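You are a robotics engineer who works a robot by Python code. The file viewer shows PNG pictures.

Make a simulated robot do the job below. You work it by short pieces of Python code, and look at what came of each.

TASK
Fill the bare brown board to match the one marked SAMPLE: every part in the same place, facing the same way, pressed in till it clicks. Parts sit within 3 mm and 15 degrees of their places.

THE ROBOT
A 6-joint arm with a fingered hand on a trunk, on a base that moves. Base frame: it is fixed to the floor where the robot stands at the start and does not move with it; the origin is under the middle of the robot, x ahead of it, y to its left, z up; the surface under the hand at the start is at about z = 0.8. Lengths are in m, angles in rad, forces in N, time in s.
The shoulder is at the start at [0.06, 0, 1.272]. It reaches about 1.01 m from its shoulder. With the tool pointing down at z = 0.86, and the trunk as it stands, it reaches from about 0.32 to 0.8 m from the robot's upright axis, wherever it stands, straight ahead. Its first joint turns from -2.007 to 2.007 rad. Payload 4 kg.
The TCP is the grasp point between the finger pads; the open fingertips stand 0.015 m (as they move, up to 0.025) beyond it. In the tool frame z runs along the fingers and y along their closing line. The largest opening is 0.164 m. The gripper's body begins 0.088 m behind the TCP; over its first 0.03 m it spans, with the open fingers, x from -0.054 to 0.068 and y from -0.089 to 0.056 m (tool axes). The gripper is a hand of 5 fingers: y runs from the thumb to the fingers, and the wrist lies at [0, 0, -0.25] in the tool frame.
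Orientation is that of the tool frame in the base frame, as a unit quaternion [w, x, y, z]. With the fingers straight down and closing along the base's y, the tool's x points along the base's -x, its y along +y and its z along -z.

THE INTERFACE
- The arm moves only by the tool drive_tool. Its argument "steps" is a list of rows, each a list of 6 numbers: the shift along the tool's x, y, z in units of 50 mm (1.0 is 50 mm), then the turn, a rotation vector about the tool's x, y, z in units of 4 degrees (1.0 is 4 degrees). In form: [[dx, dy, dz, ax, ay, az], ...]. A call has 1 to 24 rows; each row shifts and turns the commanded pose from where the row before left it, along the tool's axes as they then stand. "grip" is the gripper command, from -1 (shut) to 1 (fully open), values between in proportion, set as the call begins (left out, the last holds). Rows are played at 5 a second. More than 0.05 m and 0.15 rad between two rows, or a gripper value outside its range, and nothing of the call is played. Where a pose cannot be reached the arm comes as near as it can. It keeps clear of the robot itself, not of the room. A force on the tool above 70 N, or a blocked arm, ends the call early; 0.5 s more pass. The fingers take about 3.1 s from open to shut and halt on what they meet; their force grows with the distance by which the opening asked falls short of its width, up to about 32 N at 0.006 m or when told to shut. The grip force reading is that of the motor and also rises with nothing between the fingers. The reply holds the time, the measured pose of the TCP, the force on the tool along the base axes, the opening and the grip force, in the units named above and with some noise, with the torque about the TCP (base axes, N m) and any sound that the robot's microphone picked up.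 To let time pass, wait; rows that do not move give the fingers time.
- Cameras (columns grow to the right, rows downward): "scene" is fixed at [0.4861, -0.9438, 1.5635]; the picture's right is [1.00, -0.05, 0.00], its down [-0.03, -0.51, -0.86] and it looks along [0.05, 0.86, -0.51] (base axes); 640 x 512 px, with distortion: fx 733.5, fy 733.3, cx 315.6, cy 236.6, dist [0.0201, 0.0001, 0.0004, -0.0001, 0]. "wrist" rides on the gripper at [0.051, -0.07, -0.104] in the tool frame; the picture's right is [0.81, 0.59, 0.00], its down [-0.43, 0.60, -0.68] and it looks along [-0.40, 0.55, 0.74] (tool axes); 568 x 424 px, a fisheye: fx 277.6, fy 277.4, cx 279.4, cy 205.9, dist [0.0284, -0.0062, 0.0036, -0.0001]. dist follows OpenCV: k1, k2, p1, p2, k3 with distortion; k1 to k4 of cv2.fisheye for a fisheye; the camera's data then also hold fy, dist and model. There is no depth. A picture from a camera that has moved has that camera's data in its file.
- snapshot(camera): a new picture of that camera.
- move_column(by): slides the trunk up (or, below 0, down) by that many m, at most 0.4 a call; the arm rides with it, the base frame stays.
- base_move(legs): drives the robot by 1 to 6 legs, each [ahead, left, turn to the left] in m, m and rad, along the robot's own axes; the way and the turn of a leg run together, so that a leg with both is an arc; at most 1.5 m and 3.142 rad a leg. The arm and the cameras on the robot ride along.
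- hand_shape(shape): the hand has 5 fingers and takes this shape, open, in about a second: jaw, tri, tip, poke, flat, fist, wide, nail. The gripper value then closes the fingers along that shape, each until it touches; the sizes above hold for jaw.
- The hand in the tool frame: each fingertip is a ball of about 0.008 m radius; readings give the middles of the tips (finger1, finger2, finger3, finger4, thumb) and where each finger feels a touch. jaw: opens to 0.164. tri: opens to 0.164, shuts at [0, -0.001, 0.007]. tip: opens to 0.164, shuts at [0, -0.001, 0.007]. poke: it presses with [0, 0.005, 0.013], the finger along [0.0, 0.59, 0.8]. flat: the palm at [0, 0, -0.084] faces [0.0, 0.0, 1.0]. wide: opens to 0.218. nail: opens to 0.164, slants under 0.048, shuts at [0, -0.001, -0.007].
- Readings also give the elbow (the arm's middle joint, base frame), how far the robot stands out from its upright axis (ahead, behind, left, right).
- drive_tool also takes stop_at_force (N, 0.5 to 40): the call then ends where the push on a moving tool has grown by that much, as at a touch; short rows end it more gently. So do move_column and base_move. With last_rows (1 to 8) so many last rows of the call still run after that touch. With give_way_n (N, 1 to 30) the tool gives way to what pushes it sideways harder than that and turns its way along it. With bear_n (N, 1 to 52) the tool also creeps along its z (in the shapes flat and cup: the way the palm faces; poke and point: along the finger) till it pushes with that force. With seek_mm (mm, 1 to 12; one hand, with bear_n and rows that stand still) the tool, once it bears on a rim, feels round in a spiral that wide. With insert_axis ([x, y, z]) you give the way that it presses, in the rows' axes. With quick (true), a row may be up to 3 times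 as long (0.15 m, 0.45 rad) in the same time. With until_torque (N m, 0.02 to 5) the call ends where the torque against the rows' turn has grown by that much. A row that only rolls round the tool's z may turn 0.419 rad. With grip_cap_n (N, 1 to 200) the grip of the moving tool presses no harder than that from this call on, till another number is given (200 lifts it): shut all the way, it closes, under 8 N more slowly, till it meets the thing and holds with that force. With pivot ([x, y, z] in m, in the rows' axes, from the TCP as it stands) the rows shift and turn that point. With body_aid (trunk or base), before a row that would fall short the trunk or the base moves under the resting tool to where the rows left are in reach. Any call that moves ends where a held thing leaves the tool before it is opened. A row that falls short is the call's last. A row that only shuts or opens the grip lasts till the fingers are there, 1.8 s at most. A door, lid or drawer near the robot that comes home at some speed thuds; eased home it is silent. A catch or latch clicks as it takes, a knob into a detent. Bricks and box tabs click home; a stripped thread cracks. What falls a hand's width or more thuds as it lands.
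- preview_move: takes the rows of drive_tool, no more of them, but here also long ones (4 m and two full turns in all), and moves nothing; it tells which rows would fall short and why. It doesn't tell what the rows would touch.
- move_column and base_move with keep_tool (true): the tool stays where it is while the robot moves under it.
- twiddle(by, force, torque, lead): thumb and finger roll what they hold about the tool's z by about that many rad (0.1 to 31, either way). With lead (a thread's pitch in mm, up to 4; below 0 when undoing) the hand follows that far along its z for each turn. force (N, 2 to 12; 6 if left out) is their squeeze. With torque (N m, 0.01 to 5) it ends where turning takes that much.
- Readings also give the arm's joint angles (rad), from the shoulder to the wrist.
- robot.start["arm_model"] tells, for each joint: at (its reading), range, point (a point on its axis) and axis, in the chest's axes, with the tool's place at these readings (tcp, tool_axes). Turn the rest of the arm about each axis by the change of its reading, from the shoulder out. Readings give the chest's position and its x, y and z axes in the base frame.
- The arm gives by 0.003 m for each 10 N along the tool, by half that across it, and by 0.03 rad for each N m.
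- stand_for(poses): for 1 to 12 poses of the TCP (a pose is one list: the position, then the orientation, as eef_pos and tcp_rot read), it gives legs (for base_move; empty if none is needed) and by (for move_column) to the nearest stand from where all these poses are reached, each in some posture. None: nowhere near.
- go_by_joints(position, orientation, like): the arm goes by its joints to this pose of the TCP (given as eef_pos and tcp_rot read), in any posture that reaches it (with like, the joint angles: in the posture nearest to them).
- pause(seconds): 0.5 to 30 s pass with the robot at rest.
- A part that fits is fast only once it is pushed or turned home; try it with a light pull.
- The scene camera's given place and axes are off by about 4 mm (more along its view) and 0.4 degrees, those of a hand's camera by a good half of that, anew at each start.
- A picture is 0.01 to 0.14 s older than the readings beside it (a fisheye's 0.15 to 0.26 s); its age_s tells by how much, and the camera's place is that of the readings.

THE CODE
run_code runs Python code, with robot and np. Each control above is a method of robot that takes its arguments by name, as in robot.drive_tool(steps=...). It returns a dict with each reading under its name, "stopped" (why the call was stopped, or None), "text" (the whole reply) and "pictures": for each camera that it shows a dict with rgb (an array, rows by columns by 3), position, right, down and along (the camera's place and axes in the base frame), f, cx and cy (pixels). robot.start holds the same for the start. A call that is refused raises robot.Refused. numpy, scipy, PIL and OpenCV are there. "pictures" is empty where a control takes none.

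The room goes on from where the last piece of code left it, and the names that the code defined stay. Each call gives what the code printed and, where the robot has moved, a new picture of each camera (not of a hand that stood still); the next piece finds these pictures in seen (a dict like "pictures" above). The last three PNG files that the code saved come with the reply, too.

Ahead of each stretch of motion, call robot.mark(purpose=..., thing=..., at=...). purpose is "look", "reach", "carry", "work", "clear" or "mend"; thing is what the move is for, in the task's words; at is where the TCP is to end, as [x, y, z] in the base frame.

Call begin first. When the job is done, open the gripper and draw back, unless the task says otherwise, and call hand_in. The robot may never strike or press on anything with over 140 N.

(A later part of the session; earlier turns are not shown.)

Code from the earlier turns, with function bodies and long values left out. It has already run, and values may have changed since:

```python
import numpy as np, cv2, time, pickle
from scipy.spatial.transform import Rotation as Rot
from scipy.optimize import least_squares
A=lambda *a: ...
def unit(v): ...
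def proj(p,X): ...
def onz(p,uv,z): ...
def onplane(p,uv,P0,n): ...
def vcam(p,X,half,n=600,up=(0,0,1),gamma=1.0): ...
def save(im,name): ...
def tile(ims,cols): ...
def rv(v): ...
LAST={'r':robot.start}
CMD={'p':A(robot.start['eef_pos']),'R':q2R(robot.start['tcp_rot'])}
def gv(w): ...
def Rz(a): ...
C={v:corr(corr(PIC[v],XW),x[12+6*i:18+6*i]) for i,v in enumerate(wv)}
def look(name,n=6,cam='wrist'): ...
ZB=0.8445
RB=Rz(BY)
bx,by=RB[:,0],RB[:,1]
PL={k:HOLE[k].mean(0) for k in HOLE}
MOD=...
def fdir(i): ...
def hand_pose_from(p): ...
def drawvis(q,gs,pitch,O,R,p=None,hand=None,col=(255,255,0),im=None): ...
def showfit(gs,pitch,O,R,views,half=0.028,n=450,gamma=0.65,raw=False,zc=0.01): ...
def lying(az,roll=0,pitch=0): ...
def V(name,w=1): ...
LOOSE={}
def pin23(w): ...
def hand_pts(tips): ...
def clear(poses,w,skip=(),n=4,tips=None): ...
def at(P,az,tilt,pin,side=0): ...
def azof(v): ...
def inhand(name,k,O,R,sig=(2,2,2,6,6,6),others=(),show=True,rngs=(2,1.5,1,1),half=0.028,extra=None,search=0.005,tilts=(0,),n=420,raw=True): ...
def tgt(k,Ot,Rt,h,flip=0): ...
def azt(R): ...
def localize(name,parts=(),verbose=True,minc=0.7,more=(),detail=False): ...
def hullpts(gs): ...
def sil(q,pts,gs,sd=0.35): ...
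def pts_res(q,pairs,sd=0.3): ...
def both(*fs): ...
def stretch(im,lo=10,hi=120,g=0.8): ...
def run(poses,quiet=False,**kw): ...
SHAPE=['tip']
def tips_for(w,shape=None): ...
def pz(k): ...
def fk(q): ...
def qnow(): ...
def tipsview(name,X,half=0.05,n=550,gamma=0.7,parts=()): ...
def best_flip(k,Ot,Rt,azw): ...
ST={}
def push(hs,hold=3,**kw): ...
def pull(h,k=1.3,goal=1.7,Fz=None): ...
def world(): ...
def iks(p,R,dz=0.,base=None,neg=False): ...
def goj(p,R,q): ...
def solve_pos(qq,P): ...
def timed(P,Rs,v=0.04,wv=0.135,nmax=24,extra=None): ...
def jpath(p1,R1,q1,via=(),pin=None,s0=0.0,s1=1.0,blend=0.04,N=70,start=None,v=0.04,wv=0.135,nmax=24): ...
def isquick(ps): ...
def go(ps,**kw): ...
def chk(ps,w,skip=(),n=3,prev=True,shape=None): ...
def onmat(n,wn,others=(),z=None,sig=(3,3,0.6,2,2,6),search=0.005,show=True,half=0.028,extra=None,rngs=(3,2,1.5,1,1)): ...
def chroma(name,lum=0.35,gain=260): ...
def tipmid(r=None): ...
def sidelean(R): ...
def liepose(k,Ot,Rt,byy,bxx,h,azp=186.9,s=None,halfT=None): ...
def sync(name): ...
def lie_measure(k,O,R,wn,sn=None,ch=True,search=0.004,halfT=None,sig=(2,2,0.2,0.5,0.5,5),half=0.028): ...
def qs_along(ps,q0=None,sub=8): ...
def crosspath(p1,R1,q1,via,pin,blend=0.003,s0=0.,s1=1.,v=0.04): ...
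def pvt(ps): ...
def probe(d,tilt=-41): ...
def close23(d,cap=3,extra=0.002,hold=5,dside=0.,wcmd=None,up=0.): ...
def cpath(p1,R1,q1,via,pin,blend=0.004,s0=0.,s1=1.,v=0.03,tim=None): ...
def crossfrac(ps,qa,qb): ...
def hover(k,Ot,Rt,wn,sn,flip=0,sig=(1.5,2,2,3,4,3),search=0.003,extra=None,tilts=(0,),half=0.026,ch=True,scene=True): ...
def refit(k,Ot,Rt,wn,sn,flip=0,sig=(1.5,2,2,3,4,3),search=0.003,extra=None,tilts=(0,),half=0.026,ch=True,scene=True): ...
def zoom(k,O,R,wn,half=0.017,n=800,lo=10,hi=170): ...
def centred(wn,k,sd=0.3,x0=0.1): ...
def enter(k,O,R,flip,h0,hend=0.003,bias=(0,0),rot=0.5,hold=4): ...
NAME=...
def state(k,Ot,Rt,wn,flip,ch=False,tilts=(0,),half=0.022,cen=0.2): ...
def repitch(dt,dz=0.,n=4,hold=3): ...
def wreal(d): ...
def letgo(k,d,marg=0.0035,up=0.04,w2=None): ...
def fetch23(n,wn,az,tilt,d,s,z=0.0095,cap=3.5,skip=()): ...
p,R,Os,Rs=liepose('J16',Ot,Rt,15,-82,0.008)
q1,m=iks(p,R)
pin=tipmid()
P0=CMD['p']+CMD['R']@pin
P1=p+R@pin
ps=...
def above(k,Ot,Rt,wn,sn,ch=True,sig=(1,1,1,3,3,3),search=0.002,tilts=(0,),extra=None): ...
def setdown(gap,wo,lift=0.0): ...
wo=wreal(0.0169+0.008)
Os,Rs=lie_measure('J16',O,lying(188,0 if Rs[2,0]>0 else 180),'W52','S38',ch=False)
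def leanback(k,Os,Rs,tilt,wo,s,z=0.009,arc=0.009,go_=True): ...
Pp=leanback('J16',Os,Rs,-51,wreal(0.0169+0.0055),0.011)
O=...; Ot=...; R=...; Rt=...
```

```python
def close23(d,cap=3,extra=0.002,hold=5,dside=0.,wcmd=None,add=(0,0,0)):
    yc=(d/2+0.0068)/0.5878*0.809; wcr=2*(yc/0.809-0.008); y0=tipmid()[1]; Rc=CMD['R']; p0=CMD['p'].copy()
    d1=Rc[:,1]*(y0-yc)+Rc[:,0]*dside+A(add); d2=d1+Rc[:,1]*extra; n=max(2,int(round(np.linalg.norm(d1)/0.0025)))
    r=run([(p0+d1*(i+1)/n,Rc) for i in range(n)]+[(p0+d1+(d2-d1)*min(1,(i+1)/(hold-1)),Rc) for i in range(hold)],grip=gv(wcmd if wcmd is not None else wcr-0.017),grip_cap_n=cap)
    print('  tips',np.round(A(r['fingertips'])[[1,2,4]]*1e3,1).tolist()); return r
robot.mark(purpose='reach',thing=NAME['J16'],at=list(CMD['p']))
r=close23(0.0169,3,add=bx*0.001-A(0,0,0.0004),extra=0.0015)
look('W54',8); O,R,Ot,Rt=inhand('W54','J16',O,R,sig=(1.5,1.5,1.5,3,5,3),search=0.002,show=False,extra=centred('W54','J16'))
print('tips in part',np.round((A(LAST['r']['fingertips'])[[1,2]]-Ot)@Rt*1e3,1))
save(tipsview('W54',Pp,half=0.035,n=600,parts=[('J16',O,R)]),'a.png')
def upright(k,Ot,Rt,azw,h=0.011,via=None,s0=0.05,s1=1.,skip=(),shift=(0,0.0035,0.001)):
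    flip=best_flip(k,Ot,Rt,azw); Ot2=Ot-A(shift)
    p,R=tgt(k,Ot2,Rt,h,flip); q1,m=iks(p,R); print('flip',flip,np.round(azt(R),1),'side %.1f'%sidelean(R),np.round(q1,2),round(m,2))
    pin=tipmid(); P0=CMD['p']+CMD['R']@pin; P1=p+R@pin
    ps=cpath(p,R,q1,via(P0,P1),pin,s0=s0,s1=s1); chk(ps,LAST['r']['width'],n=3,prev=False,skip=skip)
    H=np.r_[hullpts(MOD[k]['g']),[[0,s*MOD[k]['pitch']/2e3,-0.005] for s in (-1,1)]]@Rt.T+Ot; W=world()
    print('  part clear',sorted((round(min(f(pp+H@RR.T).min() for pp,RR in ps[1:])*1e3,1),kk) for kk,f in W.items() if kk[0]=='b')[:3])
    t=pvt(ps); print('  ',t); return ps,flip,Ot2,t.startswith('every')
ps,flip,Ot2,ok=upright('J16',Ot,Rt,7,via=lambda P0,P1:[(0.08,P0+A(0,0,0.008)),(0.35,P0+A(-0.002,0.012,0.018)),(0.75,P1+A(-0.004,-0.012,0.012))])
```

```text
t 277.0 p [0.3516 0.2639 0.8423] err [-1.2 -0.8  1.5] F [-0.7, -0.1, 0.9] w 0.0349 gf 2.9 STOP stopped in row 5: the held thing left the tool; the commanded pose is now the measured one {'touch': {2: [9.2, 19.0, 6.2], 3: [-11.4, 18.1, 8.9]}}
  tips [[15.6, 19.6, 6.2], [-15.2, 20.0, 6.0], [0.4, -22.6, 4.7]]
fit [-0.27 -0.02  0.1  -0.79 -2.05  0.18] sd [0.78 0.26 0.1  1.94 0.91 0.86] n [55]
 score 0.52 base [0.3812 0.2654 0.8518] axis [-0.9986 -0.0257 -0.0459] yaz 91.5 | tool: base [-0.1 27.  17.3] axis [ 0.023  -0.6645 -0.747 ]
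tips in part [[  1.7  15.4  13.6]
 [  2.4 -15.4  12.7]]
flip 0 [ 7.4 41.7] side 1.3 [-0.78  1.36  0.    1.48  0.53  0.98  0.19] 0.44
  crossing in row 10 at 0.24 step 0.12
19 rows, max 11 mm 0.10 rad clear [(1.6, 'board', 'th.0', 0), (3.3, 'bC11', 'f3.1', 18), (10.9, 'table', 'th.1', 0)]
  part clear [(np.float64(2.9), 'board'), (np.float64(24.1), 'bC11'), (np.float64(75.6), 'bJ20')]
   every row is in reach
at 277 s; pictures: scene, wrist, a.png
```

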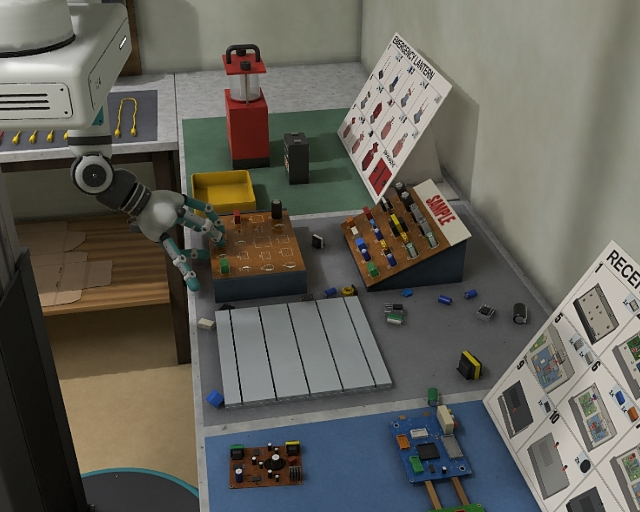

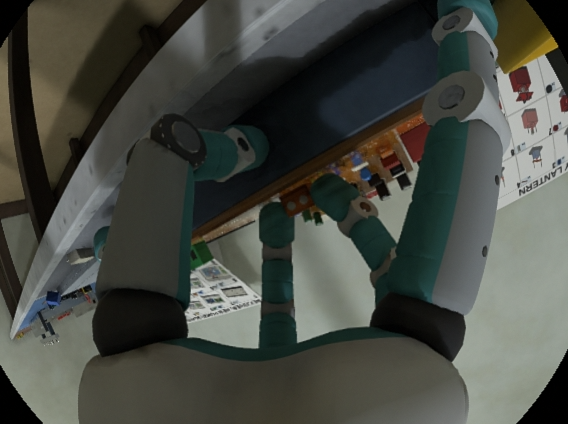

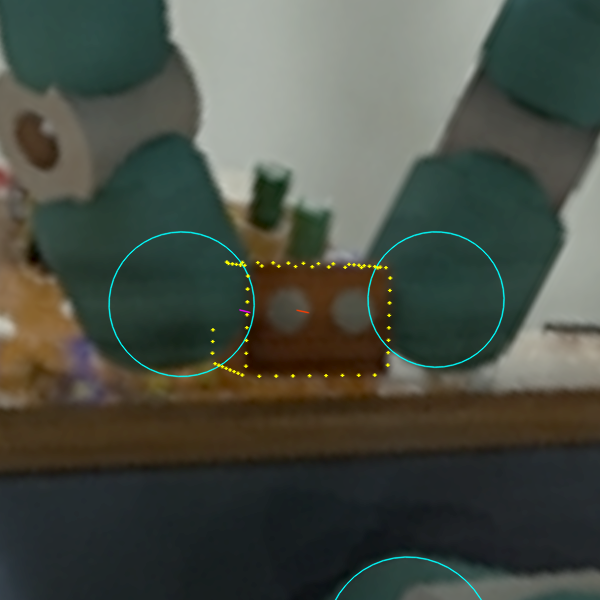

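```python
robot.mark(purpose='carry',thing=NAME['J16'],at=list(ps[-1][0]))
r=go(ps+[ps[-1]],grip=gv(0.0185),grip_cap_n=7); print(np.round(A(r['fingertips'])[[1,2,4]]*1e3,1).tolist())
def hover(k,Ot,Rt,wn,sn,flip=0,cen=0.2,**kw):
    look(wn,12); look(sn,8,'scene'); hp,hR=hand_pose_from(C[wn])
    localize(wn,[(k,hp+hR@Ot,hR@Rt)]); hp,hR=hand_pose_from(C[wn]); print('hand-cmd',np.round((hp-CMD['p'])*1e3,1)); sync(wn)
    chroma(wn); chroma(sn)
    out=refit(k,Ot,Rt,wn,sn,flip,extra=centred(wn,k,cen) if cen else None,**kw); print('tips in part',np.round((A(LAST['r']['fingertips'])[[1,2]]-out[2])@out[3]*1e3,1).tolist()); return out
if not r['stopped']: O,R,Ot,Rt=hover('J16',Ot2,Rt,'W55','S39',flip,tilts=(-8,0,8),ch=False,scene=False)
```

```text
t 278.0 p [0.351  0.2616 0.8493] err [-1.2 -3.5  0.3] F [-3.6, -1.2, -0.4] w 0.0312 gf 6.8 STOP stopped in row 3: the held thing left the tool; the commanded pose is now the measured one {'touch': {1: [91.8, -25.2, 9.6], 2: [9.4, 16.4, 4.7], 3: [-7.6, 15.7, 5.0], 5: [3.6, -16.9, 11.7]}}
  q [-1.574, 1.484, 0.0, 2.011, 1.255, -0.941, 0.445]
[[15.6, 16.0, 4.8], [-14.1, 14.9, 5.0], [0.0, -17.5, 3.5]]
at 278 s; pictures: scene, wrist
```

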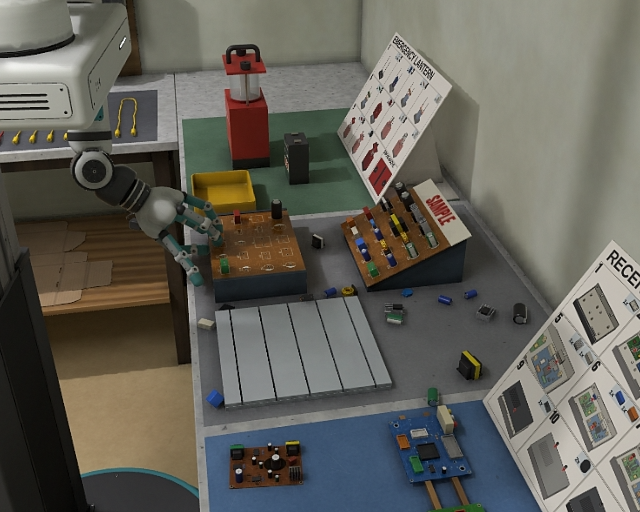

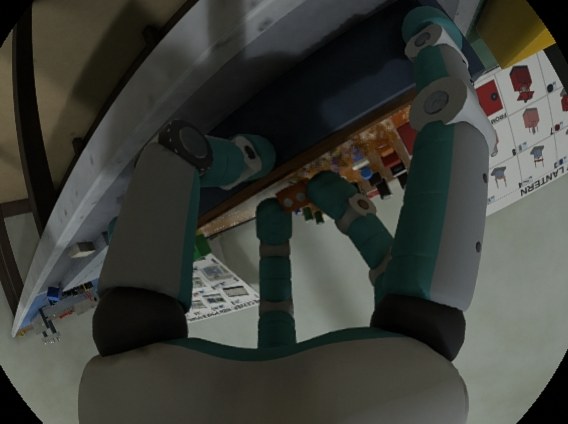

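```python
def tips_for(w,shape=None):
    rho=w/2+0.008; T=np.array([fdir(i)*rho+A(0,0,0.007) for i in range(5)])
    if (shape or SHAPE[0])=='tip':
        f=np.clip((0.05-w)/0.022,0,1); a=A(0.112,-0.0365,-0.0095)*(1-f)+A(0.097,-0.031,0.001)*f; T[0]=a; T[3]=a*A(-1,1,1)
    return T
look('W55',8); hp,hR=hand_pose_from(C['W55'])
O,R,Ot,Rt=inhand('W55','J16',hp+hR@Ot2,hR@Rt,sig=(1.5,1.5,1.5,3,5,3),search=0.002,show=False,extra=centred('W55','J16'))
print('tips in part',np.round((A(LAST['r']['fingertips'])[[1,2]]-Ot)@Rt*1e3,1))
save(tipsview('W55',Pp,half=0.035,n=600,parts=[('J16',O,R)]),'a.png')
ps,flip,Ot2,ok=upright('J16',Ot,Rt,7,via=lambda P0,P1:[(0.08,P0+A(-0.005,0,0.005)),(0.35,P0+A(-0.005,0.012,0.014)),(0.75,P1+A(-0.004,-0.012,0.012))],shift=(0,0,0))
```

```text
fit [ 0.17 -0.18 -0.3  -0.02  0.14  0.99] sd [0.79 0.27 0.12 2.2  0.99 1.11] n [50]
 score 0.55 base [0.3788 0.2643 0.8537] axis [-0.9993 -0.0234 -0.0288] yaz 91.3 | tool: base [ 0. 23. 17.] axis [ 0.0233 -0.6626 -0.7485]
tips in part [[  2.9  15.2  14.1]
 [  1.7 -14.5  14. ]]
flip 0 [ 6.4 41.5] side 1.3 [-0.77  1.36  0.    1.48  0.54  0.97  0.19] 0.44
  crossing in row 7 at 0.93 step 0.15
15 rows, max 14 mm 0.13 rad clear [(3.6, 'board', 'th.0', 0), (4.0, 'bC11', 'f3.1', 14), (19.6, 'table', 'f1.0', 0)]
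  part clear [(np.float64(6.0), 'board'), (np.float64(26.7), 'bC11'), (np.float64(76.3), 'bin')]
   would fall short: row 9, 10, 11, 12, 13, 14 (row 9: the arm can't take that pose from this posture; short by 0.013 m and 0.122 rad
at 284 s; pictures: scene, wrist, a.png
```

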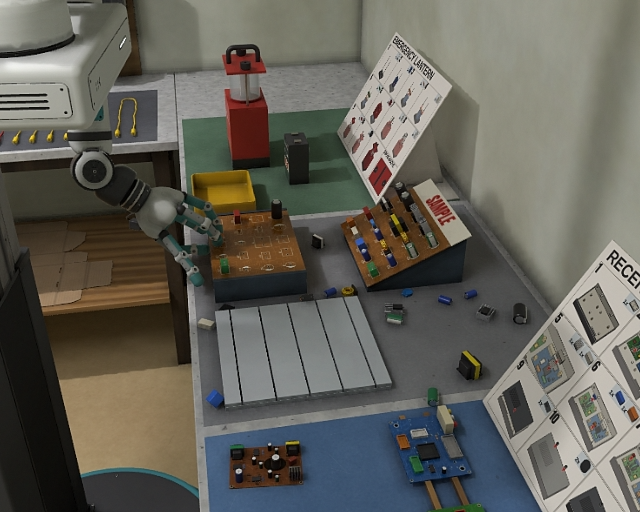

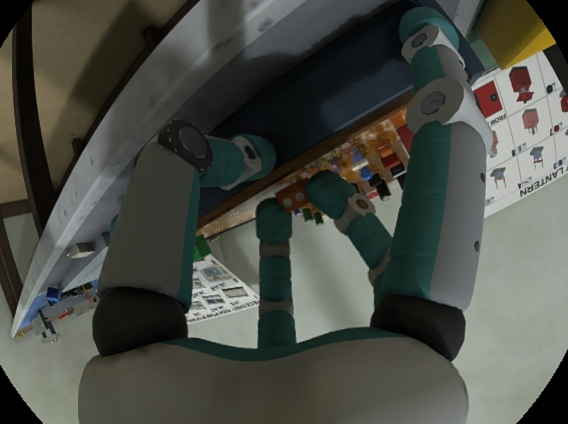

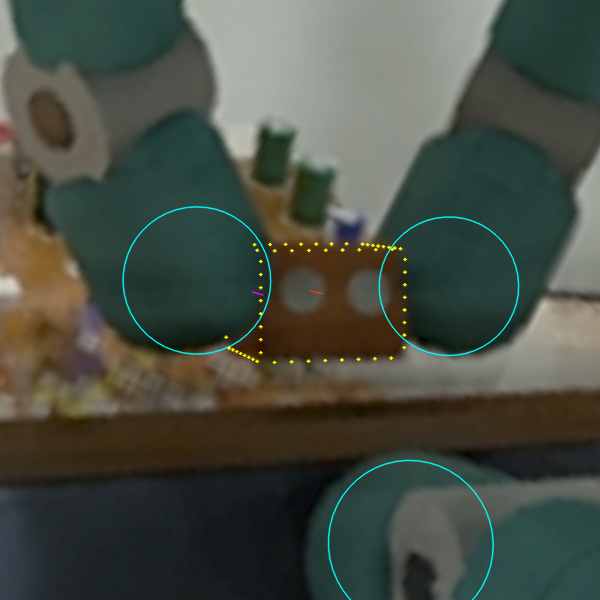

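```python
src='''
from scipy.interpolate import PchipInterpolator as PI
def timed(P,Rs,v=0.04,wv=0.135,nmax=24,extra=None,q5=None):
    Q=Rot.from_matrix(np.array(Rs)); d=np.maximum(np.linalg.norm(np.diff(P,axis=0),axis=1)/v,(Q[:-1].inv()*Q[1:]).magnitude()/wv)
    if extra is not None: d=np.maximum(d,extra)
    s=np.r_[0,np.cumsum(d)]; T=s[-1]; n=min(nmax,max(2,int(np.ceil(T+1.7))))
    wts=np.minimum(np.minimum(np.arange(n)+.8,n-np.arange(n)-.3)/2.2,1.); out=[]; xs=np.cumsum(wts)/wts.sum()*T
    if q5 is not None and q5[0]*q5[-1]<0:
        i=int(np.nonzero(q5[:-1]*q5[1:]<=0)[0][0]); sc=s[i]+(s[i+1]-s[i])*q5[i]/(q5[i]-q5[i+1]); x0=np.r_[0,xs]
        u=np.interp(sc,x0,np.arange(n+1)); u2=np.floor(u*2)/2+0.25; xs=np.interp(xs,[0,np.interp(u2,np.arange(n+1),x0),T],[0,sc,T])
    for x in xs:
        i=min(max(np.searchsorted(s,x)-1,0),len(s)-2); f=np.clip((x-s[i])/max(s[i+1]-s[i],1e-12),0,1)
        out.append((P[i]+f*(P[i+1]-P[i]),Q[i].as_matrix()@rv((Q[i].inv()*Q[i+1]).as_rotvec()*f)))
    out[-1]=(P[-1],Rs[-1]); return out
def cpath(p1,R1,q1,via,pin,s0=0.,s1=1.,v=0.036,wv=0.132,qvia=(),nmax=23):
    """the hand's point pin goes through via=[(share,point)]; the wrist joints go evenly (or through qvia=[(share,(q4,q5,q6))])"""
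    p0,R0_,q0=CMD['p'],CMD['R'],qnow(); ss=[0]+[s for s,_ in via]+[1]; XX=A([p0+R0_@pin]+[A(x) for _,x in via]+[p1+R1@pin]); N=101; S=np.linspace(0,1,N)
    X=PI(ss,XX)(S); P=[];Rs_=[];Qs=[]; q=q0.copy()
    W=PI([s0]+[s for s,_ in qvia]+[s1],A([q0[4:]]+[w for _,w in qvia]+[q1[4:]]))(np.clip(S,s0,s1))
    for x,w in zip(X,W):
        q=q.copy(); q[4:]=w
        for it in range(3): q=solve_pos(q,x-fk(q)[1]@pin)
        Rr=fk(q)[1]; P.append(x-Rr@pin); Rs_.append(Rr); Qs.append(q)
    P[0],Rs_[0],P[-1],Rs_[-1]=p0,R0_,p1,R1; Qs=np.array(Qs)
    return timed(np.array(P),Rs_,v,wv,nmax,abs(np.diff(Qs,axis=0)).max(1)/0.25,Qs[:,5])
'''
open('lib15.py','w').write(src); exec(src)
ps,flip,Ot2,ok=upright('J16',Ot,Rt,7,via=lambda P0,P1:[(0.08,P0+A(-0.005,0,0.005)),(0.35,P0+A(-0.005,0.012,0.014)),(0.75,P1+A(-0.004,-0.012,0.012))],shift=(0,0,0))
if ok:
    robot.mark(purpose='carry',thing=NAME['J16'],at=list(ps[-1][0]))
    r=go(ps+[ps[-1]]); print(np.round(A(r['fingertips'])[[1,2,4]]*1e3,1).tolist())
    if not r['stopped']: O,R,Ot,Rt=hover('J16',Ot2,Rt,'W56','S39',flip,tilts=(-8,0,8),ch=False,scene=False)
```

```text
flip 0 [ 6.4 41.5] side 1.3 [-0.77  1.36  0.    1.48  0.54  0.97  0.19] 0.44
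15 rows, max 14 mm 0.13 rad clear [(3.7, 'board', 'th.0', 0), (4.0, 'bC11', 'f3.1', 14), (19.7, 'table', 'f1.0', 0)]
  part clear [(np.float64(6.0), 'board'), (np.float64(26.7), 'bC11'), (np.float64(76.3), 'bin')]
   would fall short: row 9, 10, 11, 12, 13, 14 (row 9: the arm can't take that pose from this posture; short by 0.012 m and 0.105 rad
at 286 s; pictures: scene, wrist
```

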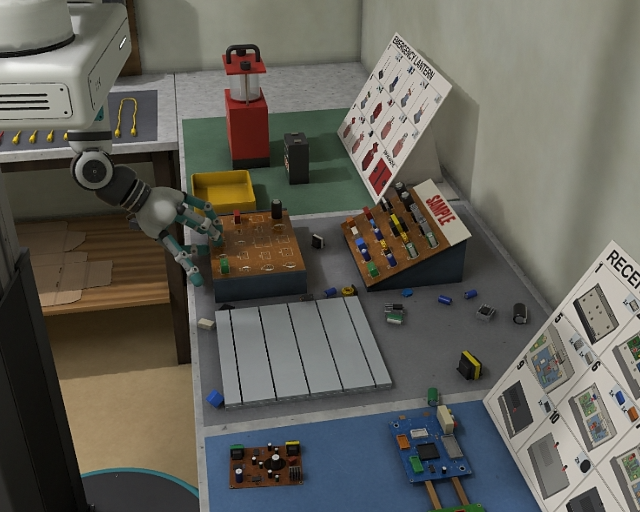

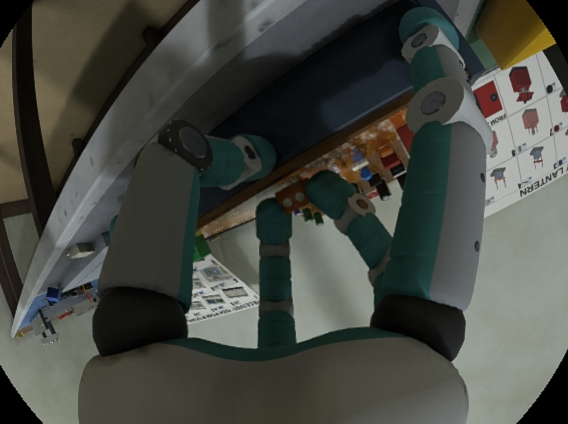

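```python
def sidebump(ps,dl):
    q5=A([abs(iks(p,R)[0][5]) for p,R in ps]) if 'q5' not in ST or ST['q5id']!=id(ps) else ST['q5']; ST['q5']=q5; ST['q5id']=id(ps); i=int(q5.argmin()); out=[]
    q=iks(*ps[i])[0]; a=unit(Rot.from_matrix(ps[min(i+1,len(ps)-1)][1]@ps[i-1][1].T).as_rotvec()-ps[i][1][:,2]*(Rot.from_matrix(ps[min(i+1,len(ps)-1)][1]@ps[i-1][1].T).as_rotvec()@ps[i][1][:,2])); ax=np.cross(ps[i][1][:,2],a)
    for j,(p,R) in enumerate(ps):
        wgt=np.interp(j,[-1,i-1.5,i+1.5,len(ps)-1],[0,1,1,0]); dR=rv(ax*np.radians(dl)*wgt); Wp=p-R[:,2]*0.25
        out.append((Wp+dR@(p-Wp),dR@R) if False else (p,dR@R))
    return out
for dl in np.arange(-2,2.01,0.25): print(dl,pvt(sidebump(ps,dl))[:110])
print(ST['q5'].round(2), LAST['r']['joint angles'], qnow(), LAST['r']['chest position'],LAST['r']['chest axes'])
```

```text
-2.0 would fall short: row 8, 9, 10, 11, 12, 13, 14 (row 8: the arm can't take that pose from this posture; short b
-1.75 would fall short: row 8, 9, 10, 11, 12, 13, 14 (row 8: the arm can't take that pose from this posture; short b
-1.5 would fall short: row 9, 10, 11, 12, 13, 14 (row 9: the arm can't take that pose from this posture; short by 0
-1.25 every row is in reach
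-1.0 every row is in reach
-0.75 every row is in reach
-0.5 every row is in reach
-0.25 every row is in reach
0.0 would fall short: row 9, 10, 11, 12, 13, 14 (row 9: the arm can't take that pose from this posture; short by 0
0.25 would fall short: row 9, 10, 11, 12, 13, 14 (row 9: the arm can't take that pose from this posture; short by 0
0.5 would fall short: row 9, 10, 11, 12, 13, 14 (row 9: the arm can't take that pose from this posture; short by 0
0.75 would fall short: row 9, 10, 11, 12, 13, 14 (row 9: the arm can't take that pose from this posture; short by 0
1.0 would fall short: row 9, 10, 11, 12, 13, 14 (row 9: the arm can't take that pose from this posture; short by 0
1.25 would fall short: row 9, 10, 11, 12, 13, 14 (row 9: the arm can't take that pose from this posture; short by 0
1.5 would fall short: row 9, 10, 11, 12, 13, 14 (row 9: the arm can't take that pose from this posture; short by 0
1.75 would fall short: row 9, 10, 11, 12, 13, 14 (row 9: the arm can't take that pose from this posture; short by 0
2.0 would fall short: row 9, 10, 11, 12, 13 (row 9: the arm can't take that pose from this posture; short by 0.012
[0.88 0.78 0.66 0.53 0.4  0.26 0.12 0.04 0.19 0.35 0.5  0.65 0.81 0.92 0.97] [-1.574, 1.484, 0.0, 2.011, 1.255, -0.941, 0.445] [-1.5431  1.4615  0.      2.0148  1.2386 -0.9045  0.4282] [0.0994, 0.0032, 1.4106] [[1.0, 0.0001, 0.0008], [-0.0001, 1.0, -0.0026], [-0.0008, 0.0026, 1.0]]
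at 292 s; pictures: scene, wrist
```

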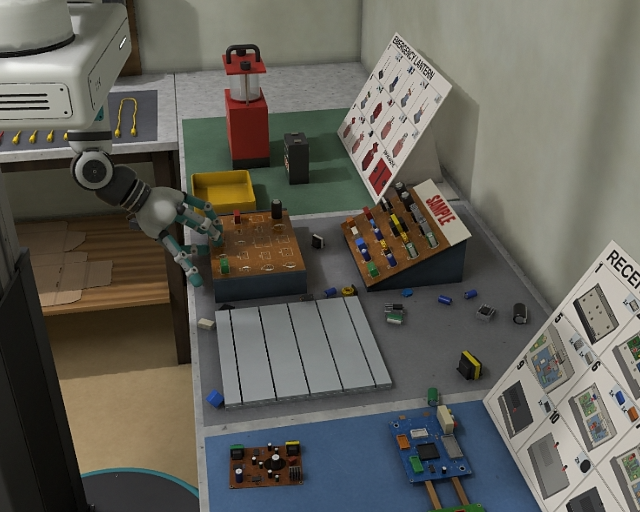

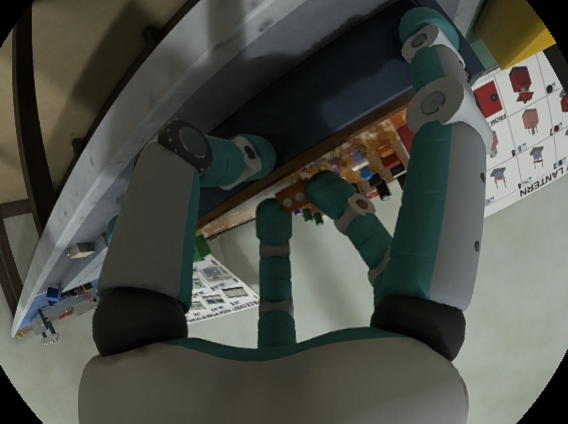

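```python
def tune(ps):
    ST.pop('q5',None); D=np.arange(-2,2.01,0.25); T=[pvt(sidebump(ps,dl)) for dl in D]; ok=[dl for dl,t in zip(D,T) if t.startswith('every')]
    if not ok: print('  !!! no crossing:',set(t[t.find('(row'):][:70] for t in T)); return None
    print('  crossing band',ok[0],ok[-1],len(ok)); return sidebump(ps,float(np.median(ok)))
ps2=sidebump(ps,-0.75)
robot.mark(purpose='carry',thing=NAME['J16'],at=list(ps2[-1][0]))
r=go(ps2+[ps2[-1]]); print(np.round(A(r['fingertips'])[[1,2,4]]*1e3,1).tolist())
if not r['stopped']: O,R,Ot,Rt=hover('J16',Ot2,Rt,'W56','S39',flip,tilts=(-8,0,8),ch=False,scene=False)
```

```text
t 296.6 p [0.3561 0.341  0.8835] err [-2.  -2.7  0. ] F [1.1, 0.3, -0.2] w 0.0307 gf 7.4  {'touch': {2: [9.0, 15.8, 5.1], 3: [-7.6, 15.4, 5.1]}}
  q [-0.791, 1.332, 0.0, 1.531, 0.532, 0.922, 0.18]
[[15.6, 16.0, 4.8], [-14.1, 14.9, 5.0], [-0.5, -15.6, 3.2]]
localize n 7 ['D7', 'F17', 'K18', 'L14', 'L6'] shift mm [ 1.16  1.27 -0.15] rot mrad [-0.5 -1.1 -0.1] px med 0.09 max 0.15
hand-cmd [-2.1 -0.6 -0.6]
 score 0.56 base [0.3628 0.3445 0.8547] axis [-0.0514 -0.0065  0.9985] yaz 99.7 | tool: base [-0.1 23.3 17.3] axis [ 0.022  -0.679  -0.7336]
off mm [-1.3 -0.4 10.2] pins [-1.  -0.4  5.2] rot deg [-0.1 -3.   2.8]
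tips in part [[3.7, 15.3, 14.5], [1.7, -14.4, 14.4]]
at 304 s; pictures: scene, wrist, a.png
```

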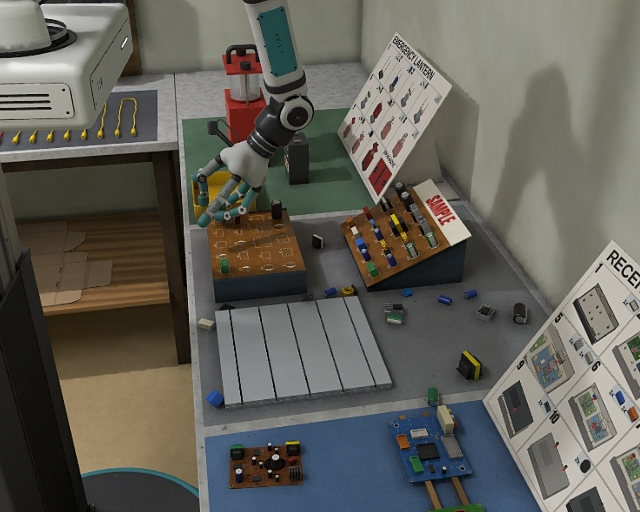

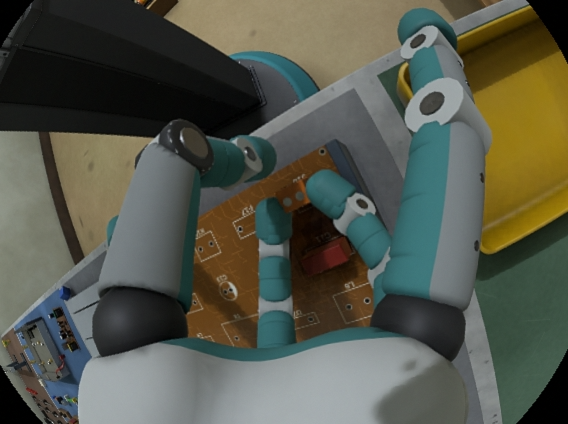

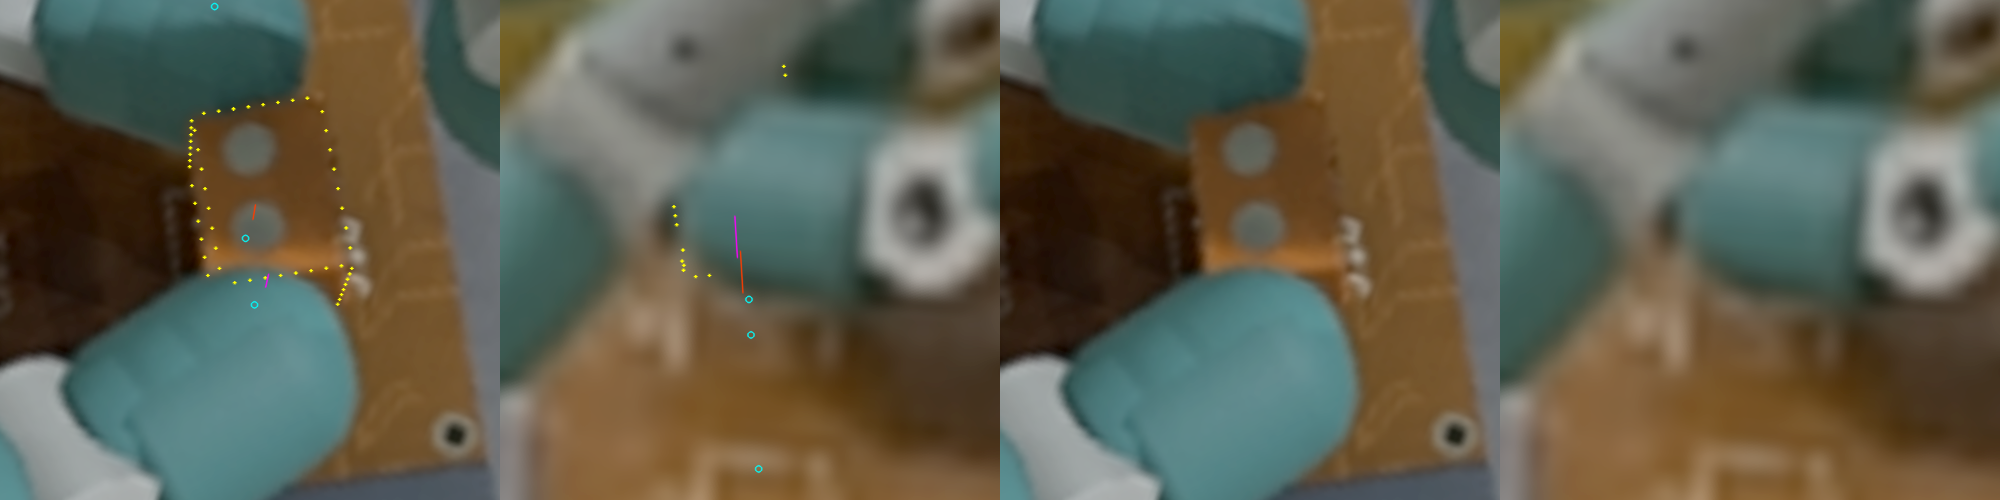

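```python
def blobs(q,guess,rad):
    hsv=cv2.cvtColor(q['rgb'],cv2.COLOR_RGB2HSV).astype(float); out=[]
    for g in guess:
        g=A(g)
        for it in range(4):
            yy,xx=np.mgrid[:hsv.shape[0],:hsv.shape[1]]; m=(np.hypot(xx-g[0],yy-g[1])<rad); s=hsv[...,1]; thr=0.5*(np.percentile(s[m],10)+np.percentile(s[m],90)); mm=m&(s<thr); g=A(xx[mm].mean(),yy[mm].mean())
        out.append(g)
    return out
q=vcam(C['W47'],PL['J20']+A(0,0,0.015),0.017,600); g=blobs(q,[proj(q,PL['J20']+RB@A(0.0013,y,0.0158)) for y in (-0.0076,0,0.0076)],62)
print([np.round(RB.T@(onz(q,u,ZB+0.0158)-PL['J20'])*1e3,2) for u in g])
q,im=zoom('J16',O,R,'W56',half=0.015,lo=10,hi=190); q0=vcam(C['W56'],O+R[:,2]*0.00775,0.015,800); g=blobs(q0,[proj(q,O+R@A(0.0013,y,0.0158)) for y in (-0.0038,0.0038)],92); print(g)
for u in g: cv2.circle(im,(int(u[0]),int(u[1])),4,(255,0,0),-1)
print([np.round(R.T@(onplane(q,u,O+R[:,2]*0.0158,R[:,2])-O)*1e3,2) for u in g])
save(tile([im,q['rgb']],2),'a.png')
```

```text
[array([ 1.02, -7.99, 15.8 ]), array([ 0.92, -0.42, 15.8 ]), array([ 0.88,  7.25, 15.8 ])]
[array([350.0463, 228.923 ]), array([379.6939, 428.8148])]
[array([ 1.37, -4.09, 15.8 ]), array([ 1.89,  3.52, 15.8 ])]
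at 304 s; pictures: a.png
```

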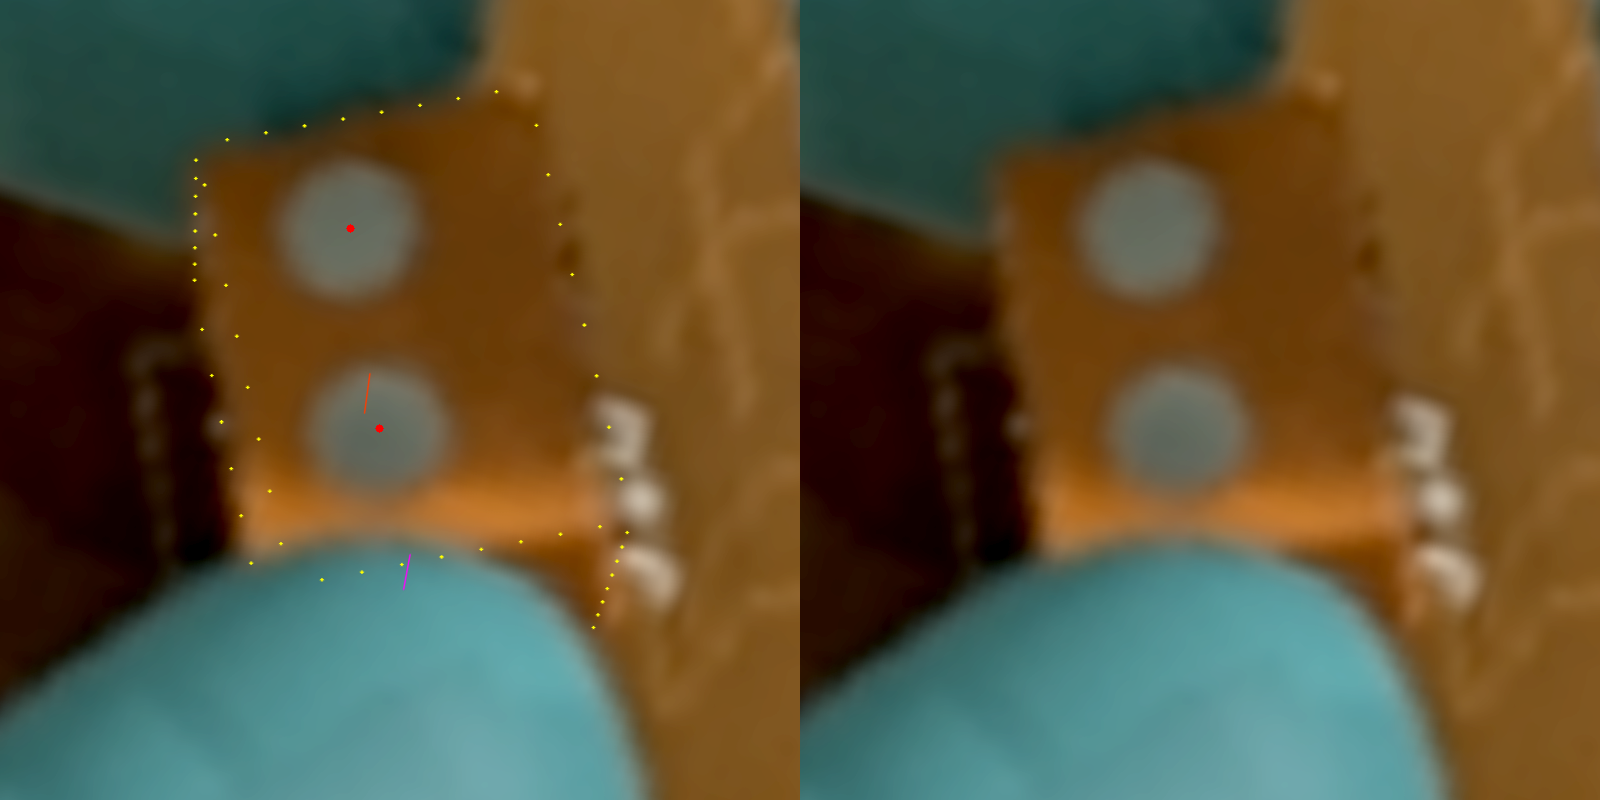

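```python
def ptfit(k,O,R,wn,res,sig=(1.5,1.5,1.5,2,2,5),cen=0.2,flip=0,q=None):
    s=pz(k); c0=O+R[:,2]*s; cf=centred(wn,k,cen) if cen else None; hp,hR=hand_pose_from(C[wn])
    def fn(z):
        Rr=rv(RB@np.radians(z[3:]*A(sig[3:])))@R; return c0+RB@(z[:3]*A(sig[:3]))/1e3-Rr[:,2]*s,Rr
    so=least_squares(lambda z:np.r_[res(*fn(z)),z,cf(*fn(z)) if cf else []],np.zeros(6)); O2,R2=fn(so.x)
    print('res',np.round(res(O2,R2),1)); print('off mm',np.round(RB.T@(O2-PL[k])*1e3,1),'pins',np.round(RB.T@(O2-R2[:,2]*0.005-PL[k])*1e3,1),'rot deg',np.round(np.degrees(Rot.from_matrix(RB.T@R2@Rz(flip).T).as_rotvec()),1))
    if q is not None: save(drawvis(q,MOD[k]['g'],MOD[k]['pitch'],O2,R2,C[wn],V(wn)[1]),'a.png')
    return O2,R2,hR.T@(O2-hp),hR.T@R2
hp,hR=hand_pose_from(C['W56']); print('hand',azt(hR),'prior rot',np.round(np.degrees(Rot.from_matrix(RB.T@hR@tgt('J16',Ot2,np.eye(3),0)[1].T@RB@ (RB.T@RB)).as_rotvec()),1) if False else '')
Rt0=CMD['R'].T@RB
res=both(pts_res(q,[((1.15,-3.8,15.8),g[0]),((1.15,3.8,15.8),g[1])],0.1),sil(q,[(196,200),(218,370),(243,540),(535,140),(560,290),(590,470),(604,600)],MOD['J16']['g'],0.2))
O,R,Ot,Rt=ptfit('J16',hp+hR@Ot2,hR@Rt0,'W56',res,q=q)
```

```text
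hand (7.74875886923517, 39.816413911056095) prior rot 
res [-0.9  0.5  0.3 -0.1  0.4  0.3  0.5 -0.2 -0.7 -1.3  2.2]
off mm [-1.4 -0.2 10.6] pins [-1.3 -0.1  5.6] rot deg [ 0.9 -0.7 -0.3]
at 304 s; pictures: a.png
```

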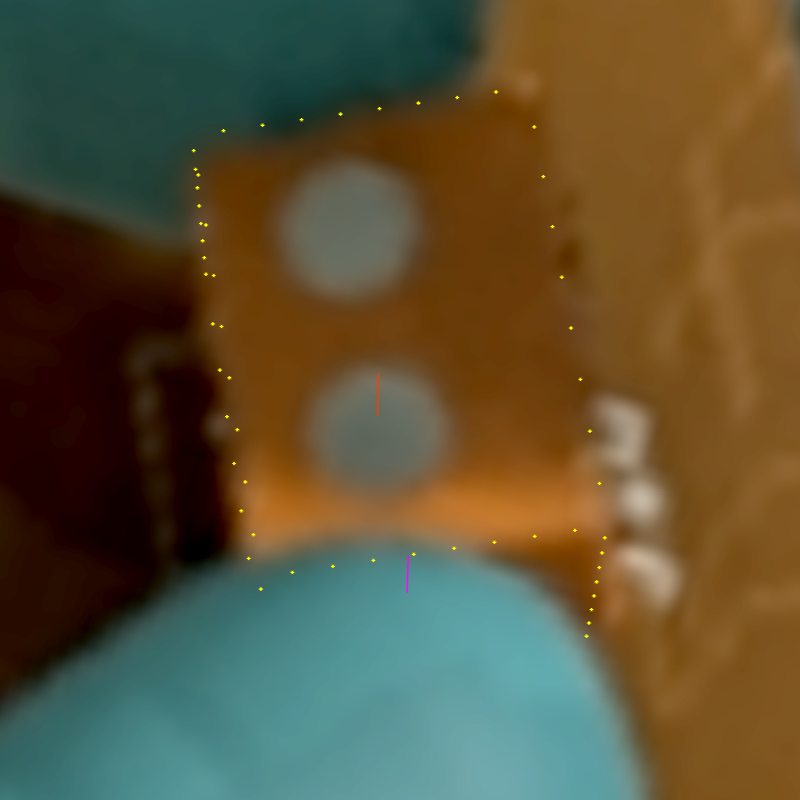

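```python
r=enter('J16',O,R,flip,O[2]-ZB,hend=0.003,bias=(0.25,0))
def screws(k,Ot,Rt,wn,ys):
    look(wn,10); localize(wn,[(k,PL[k],RB)]); hp,hR=hand_pose_from(C[wn]); O,R=hp+hR@Ot,hR@Rt; print('hand-cmd',np.round((hp-CMD['p'])*1e3,1),'pred',np.round(RB.T@(O-PL[k])*1e3,1))
    q0=vcam(C[wn],O+R[:,2]*0.00775,0.015,800); g=blobs(q0,[proj(q0,O+R@A(0.00115,y/1e3,0.0158)) for y in ys],92); q0['rgb']=stretch(q0['rgb'],10,190,0.75)
    return ptfit(k,O,R,wn,pts_res(q0,[((1.15,y,15.8),u) for y,u in zip(ys,g)],0.1),sig=(1,1,0.7,1,1,4),q=q0)
_=screws('J16',Ot,Rt,'W57',(-3.8,3.8))
```

```text
t 306.2 p [0.3573 0.3422 0.8759] err [-0.5 -1.4  0.5] F [0.5, -0.1, -0.1] w 0.0307 gf 6.8  {'mean force': [0.11, 0.01, 0.21], 'touch': {2: [8.6, 15.8, 5.3], 3: [-7.6, 15.1, 4.8]}}
localize n 5 ['D7', 'F17', 'K18', 'L6'] shift mm [ 0.33  1.18 -0.29] rot mrad [-1.   0.4  0.6] px med 0.03 max 0.34
hand-cmd [ 0.2  0.2 -0.3] pred [0.5 0.2 2.7]
res [-0.   0.2  0.  -0.2]
off mm [0.5 0.1 2.7] pins [ 0.6  0.1 -2.3] rot deg [ 0.3 -0.6 -1.1]
at 309 s; pictures: scene, wrist, a.png
```

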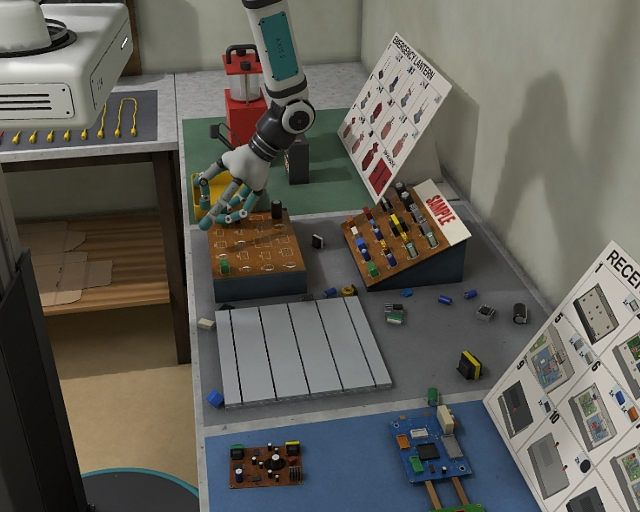

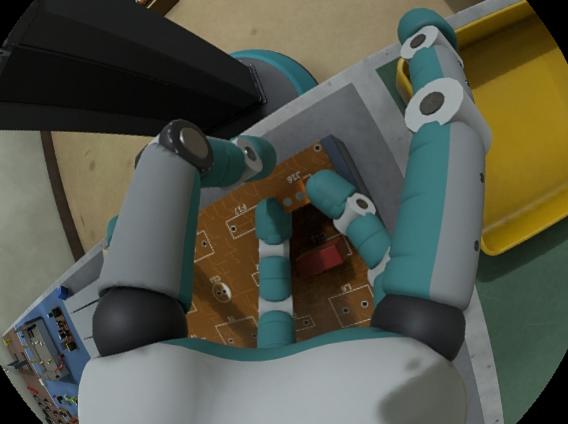

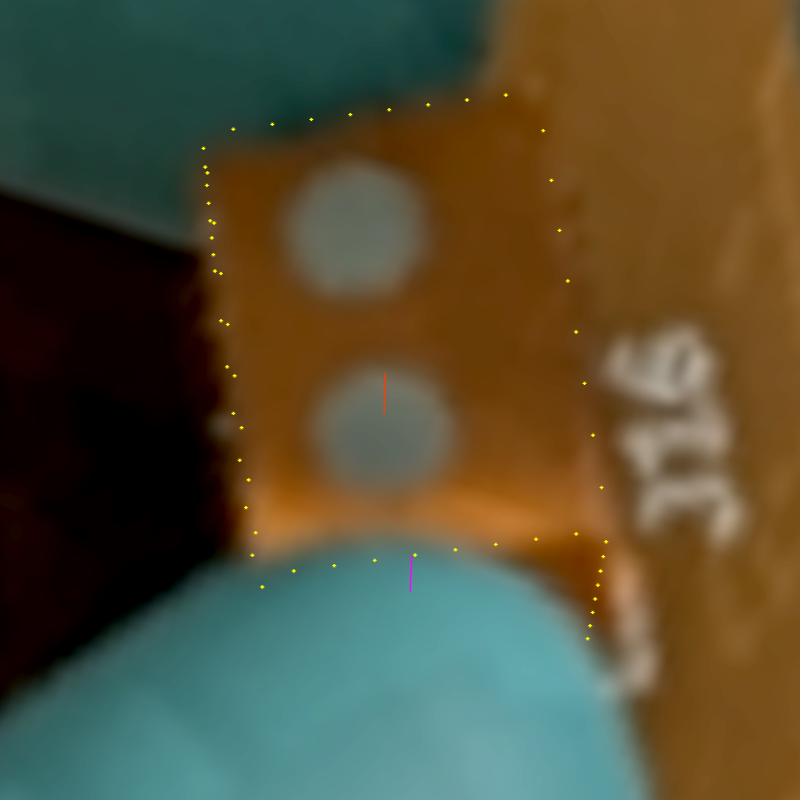

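```python
r=push([1.8,0.6,-0.6,-1.8,-3.0]); print(np.round(A(r['fingertips'])[[1,2,4]]*1e3,1).tolist())
if r.get('heard')=='snap':
    ok=pull(-3.0,k=1.25,Fz=r['mean force'][2])
_=screws('J16',Ot,Rt,'W58',(-3.8,3.8))
```

```text
t 312.9 p [0.3596 0.3422 0.8718] err [ 1.8 -1.4  2.4] F [0.6, -1.5, 4.5] w 0.0306 gf 7.1  {'mean force': [1.37, -0.36, 4.59], 'touch': {2: [9.5, 12.7, 3.9], 3: [-9.0, 12.3, 3.9]}}
[[14.8, 12.9, 3.5], [-14.7, 12.4, 3.8], [-0.5, -15.6, 3.2]]
localize n 6 ['C13', 'D7', 'F17', 'K18', 'L6'] shift mm [ 1.1   0.87 -0.9 ] rot mrad [-2.1 -0.6  0.9] px med 0.04 max 0.07
hand-cmd [2.  0.7 1.3] pred [ 2.5  0.4 -1.6]
res [ 0.3  1.4 -0.1  0.1]
off mm [ 1.9 -0.1  1.4] pins [ 2.   0.1 -3.6] rot deg [ 1.5 -0.9 -1.5]
at 316 s; pictures: scene, wrist, a.png
```

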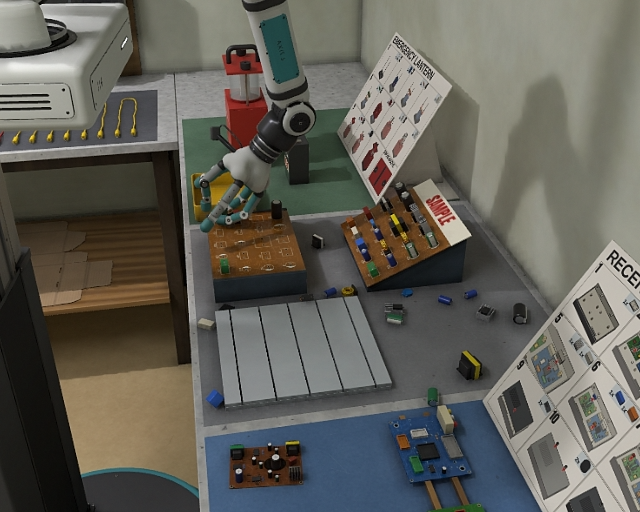

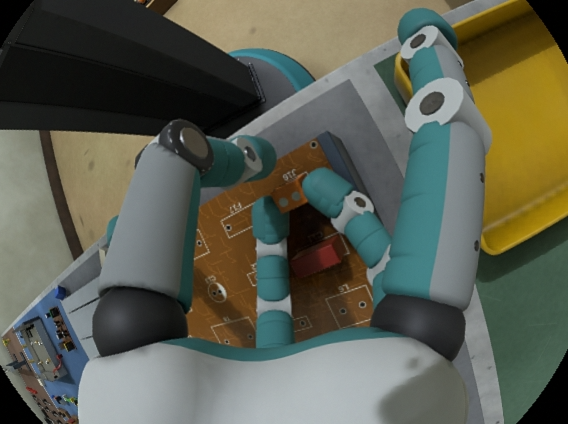

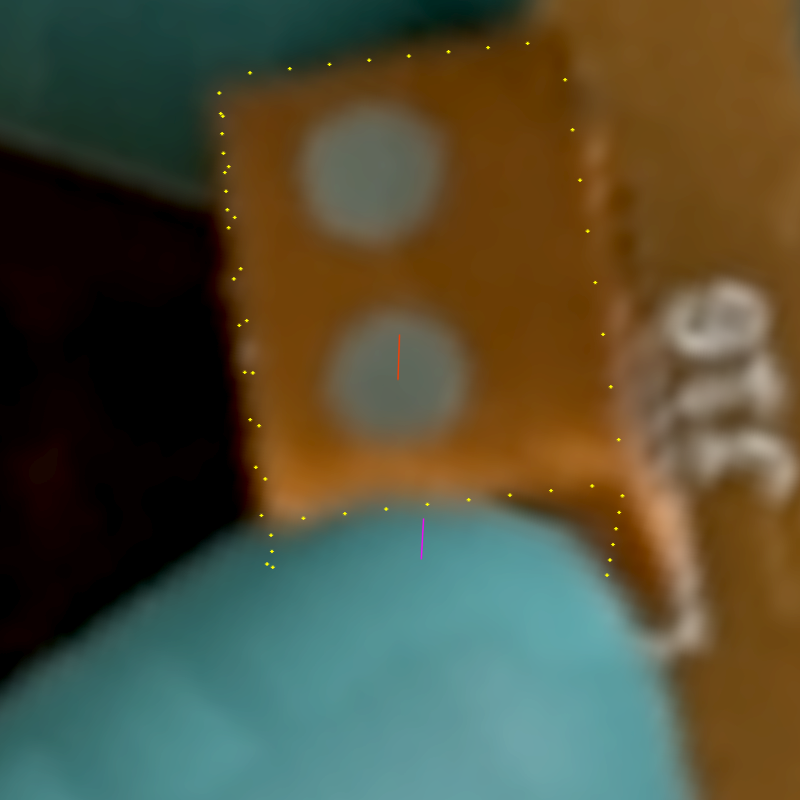

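```python
def nudge(dx,dy,dz,n=2,hold=3):
    d=RB@A(dx,dy,dz)/1e3; p0,R0_=ST['zero']; ST['zero']=(p0+A(d[0],d[1],0),R0_); p=CMD['p'].copy()
    r=run([(p+d*(i+1)/n,CMD['R']) for i in range(n)]+[(p+d,CMD['R'])]*hold); print(np.round(A(r['fingertips'])[[1,2,4]]*1e3,1).tolist(),'h %.1f'%((CMD['p']-ST['zero'][0])[2]*1e3)); return r
r=nudge(-2.6,0,0,n=3)
_=screws('J16',Ot,Rt,'W58',(-3.8,3.8))
```

```text
t 319.2 p [0.3559 0.3414 0.8713] err [ 0.7 -1.9  1.9] F [1.7, 0.9, 3.9] w 0.0306 gf 6.5  {'mean force': [1.22, 0.12, 4.99], 'touch': {2: [9.0, 12.7, 4.1], 3: [-8.1, 12.0, 3.9]}}
[[14.8, 12.9, 3.5], [-14.6, 12.0, 3.8], [-0.5, -15.6, 3.2]] h -3.0
localize n 5 ['C13', 'F17', 'K18', 'L6'] shift mm [-1.58  1.44 -0.63] rot mrad [-3.2  1.1  1.2] px med 0.04 max 0.46
hand-cmd [1.1 0.6 0.6] pred [-0.9  0.4 -2.3]
res [ 0.3  1.7 -0.2 -0. ]
off mm [-2.4 -0.2  1.2] pins [-2.3 -0.1 -3.8] rot deg [ 1.5 -1.1 -2.1]
at 322 s; pictures: scene, wrist, a.png
```

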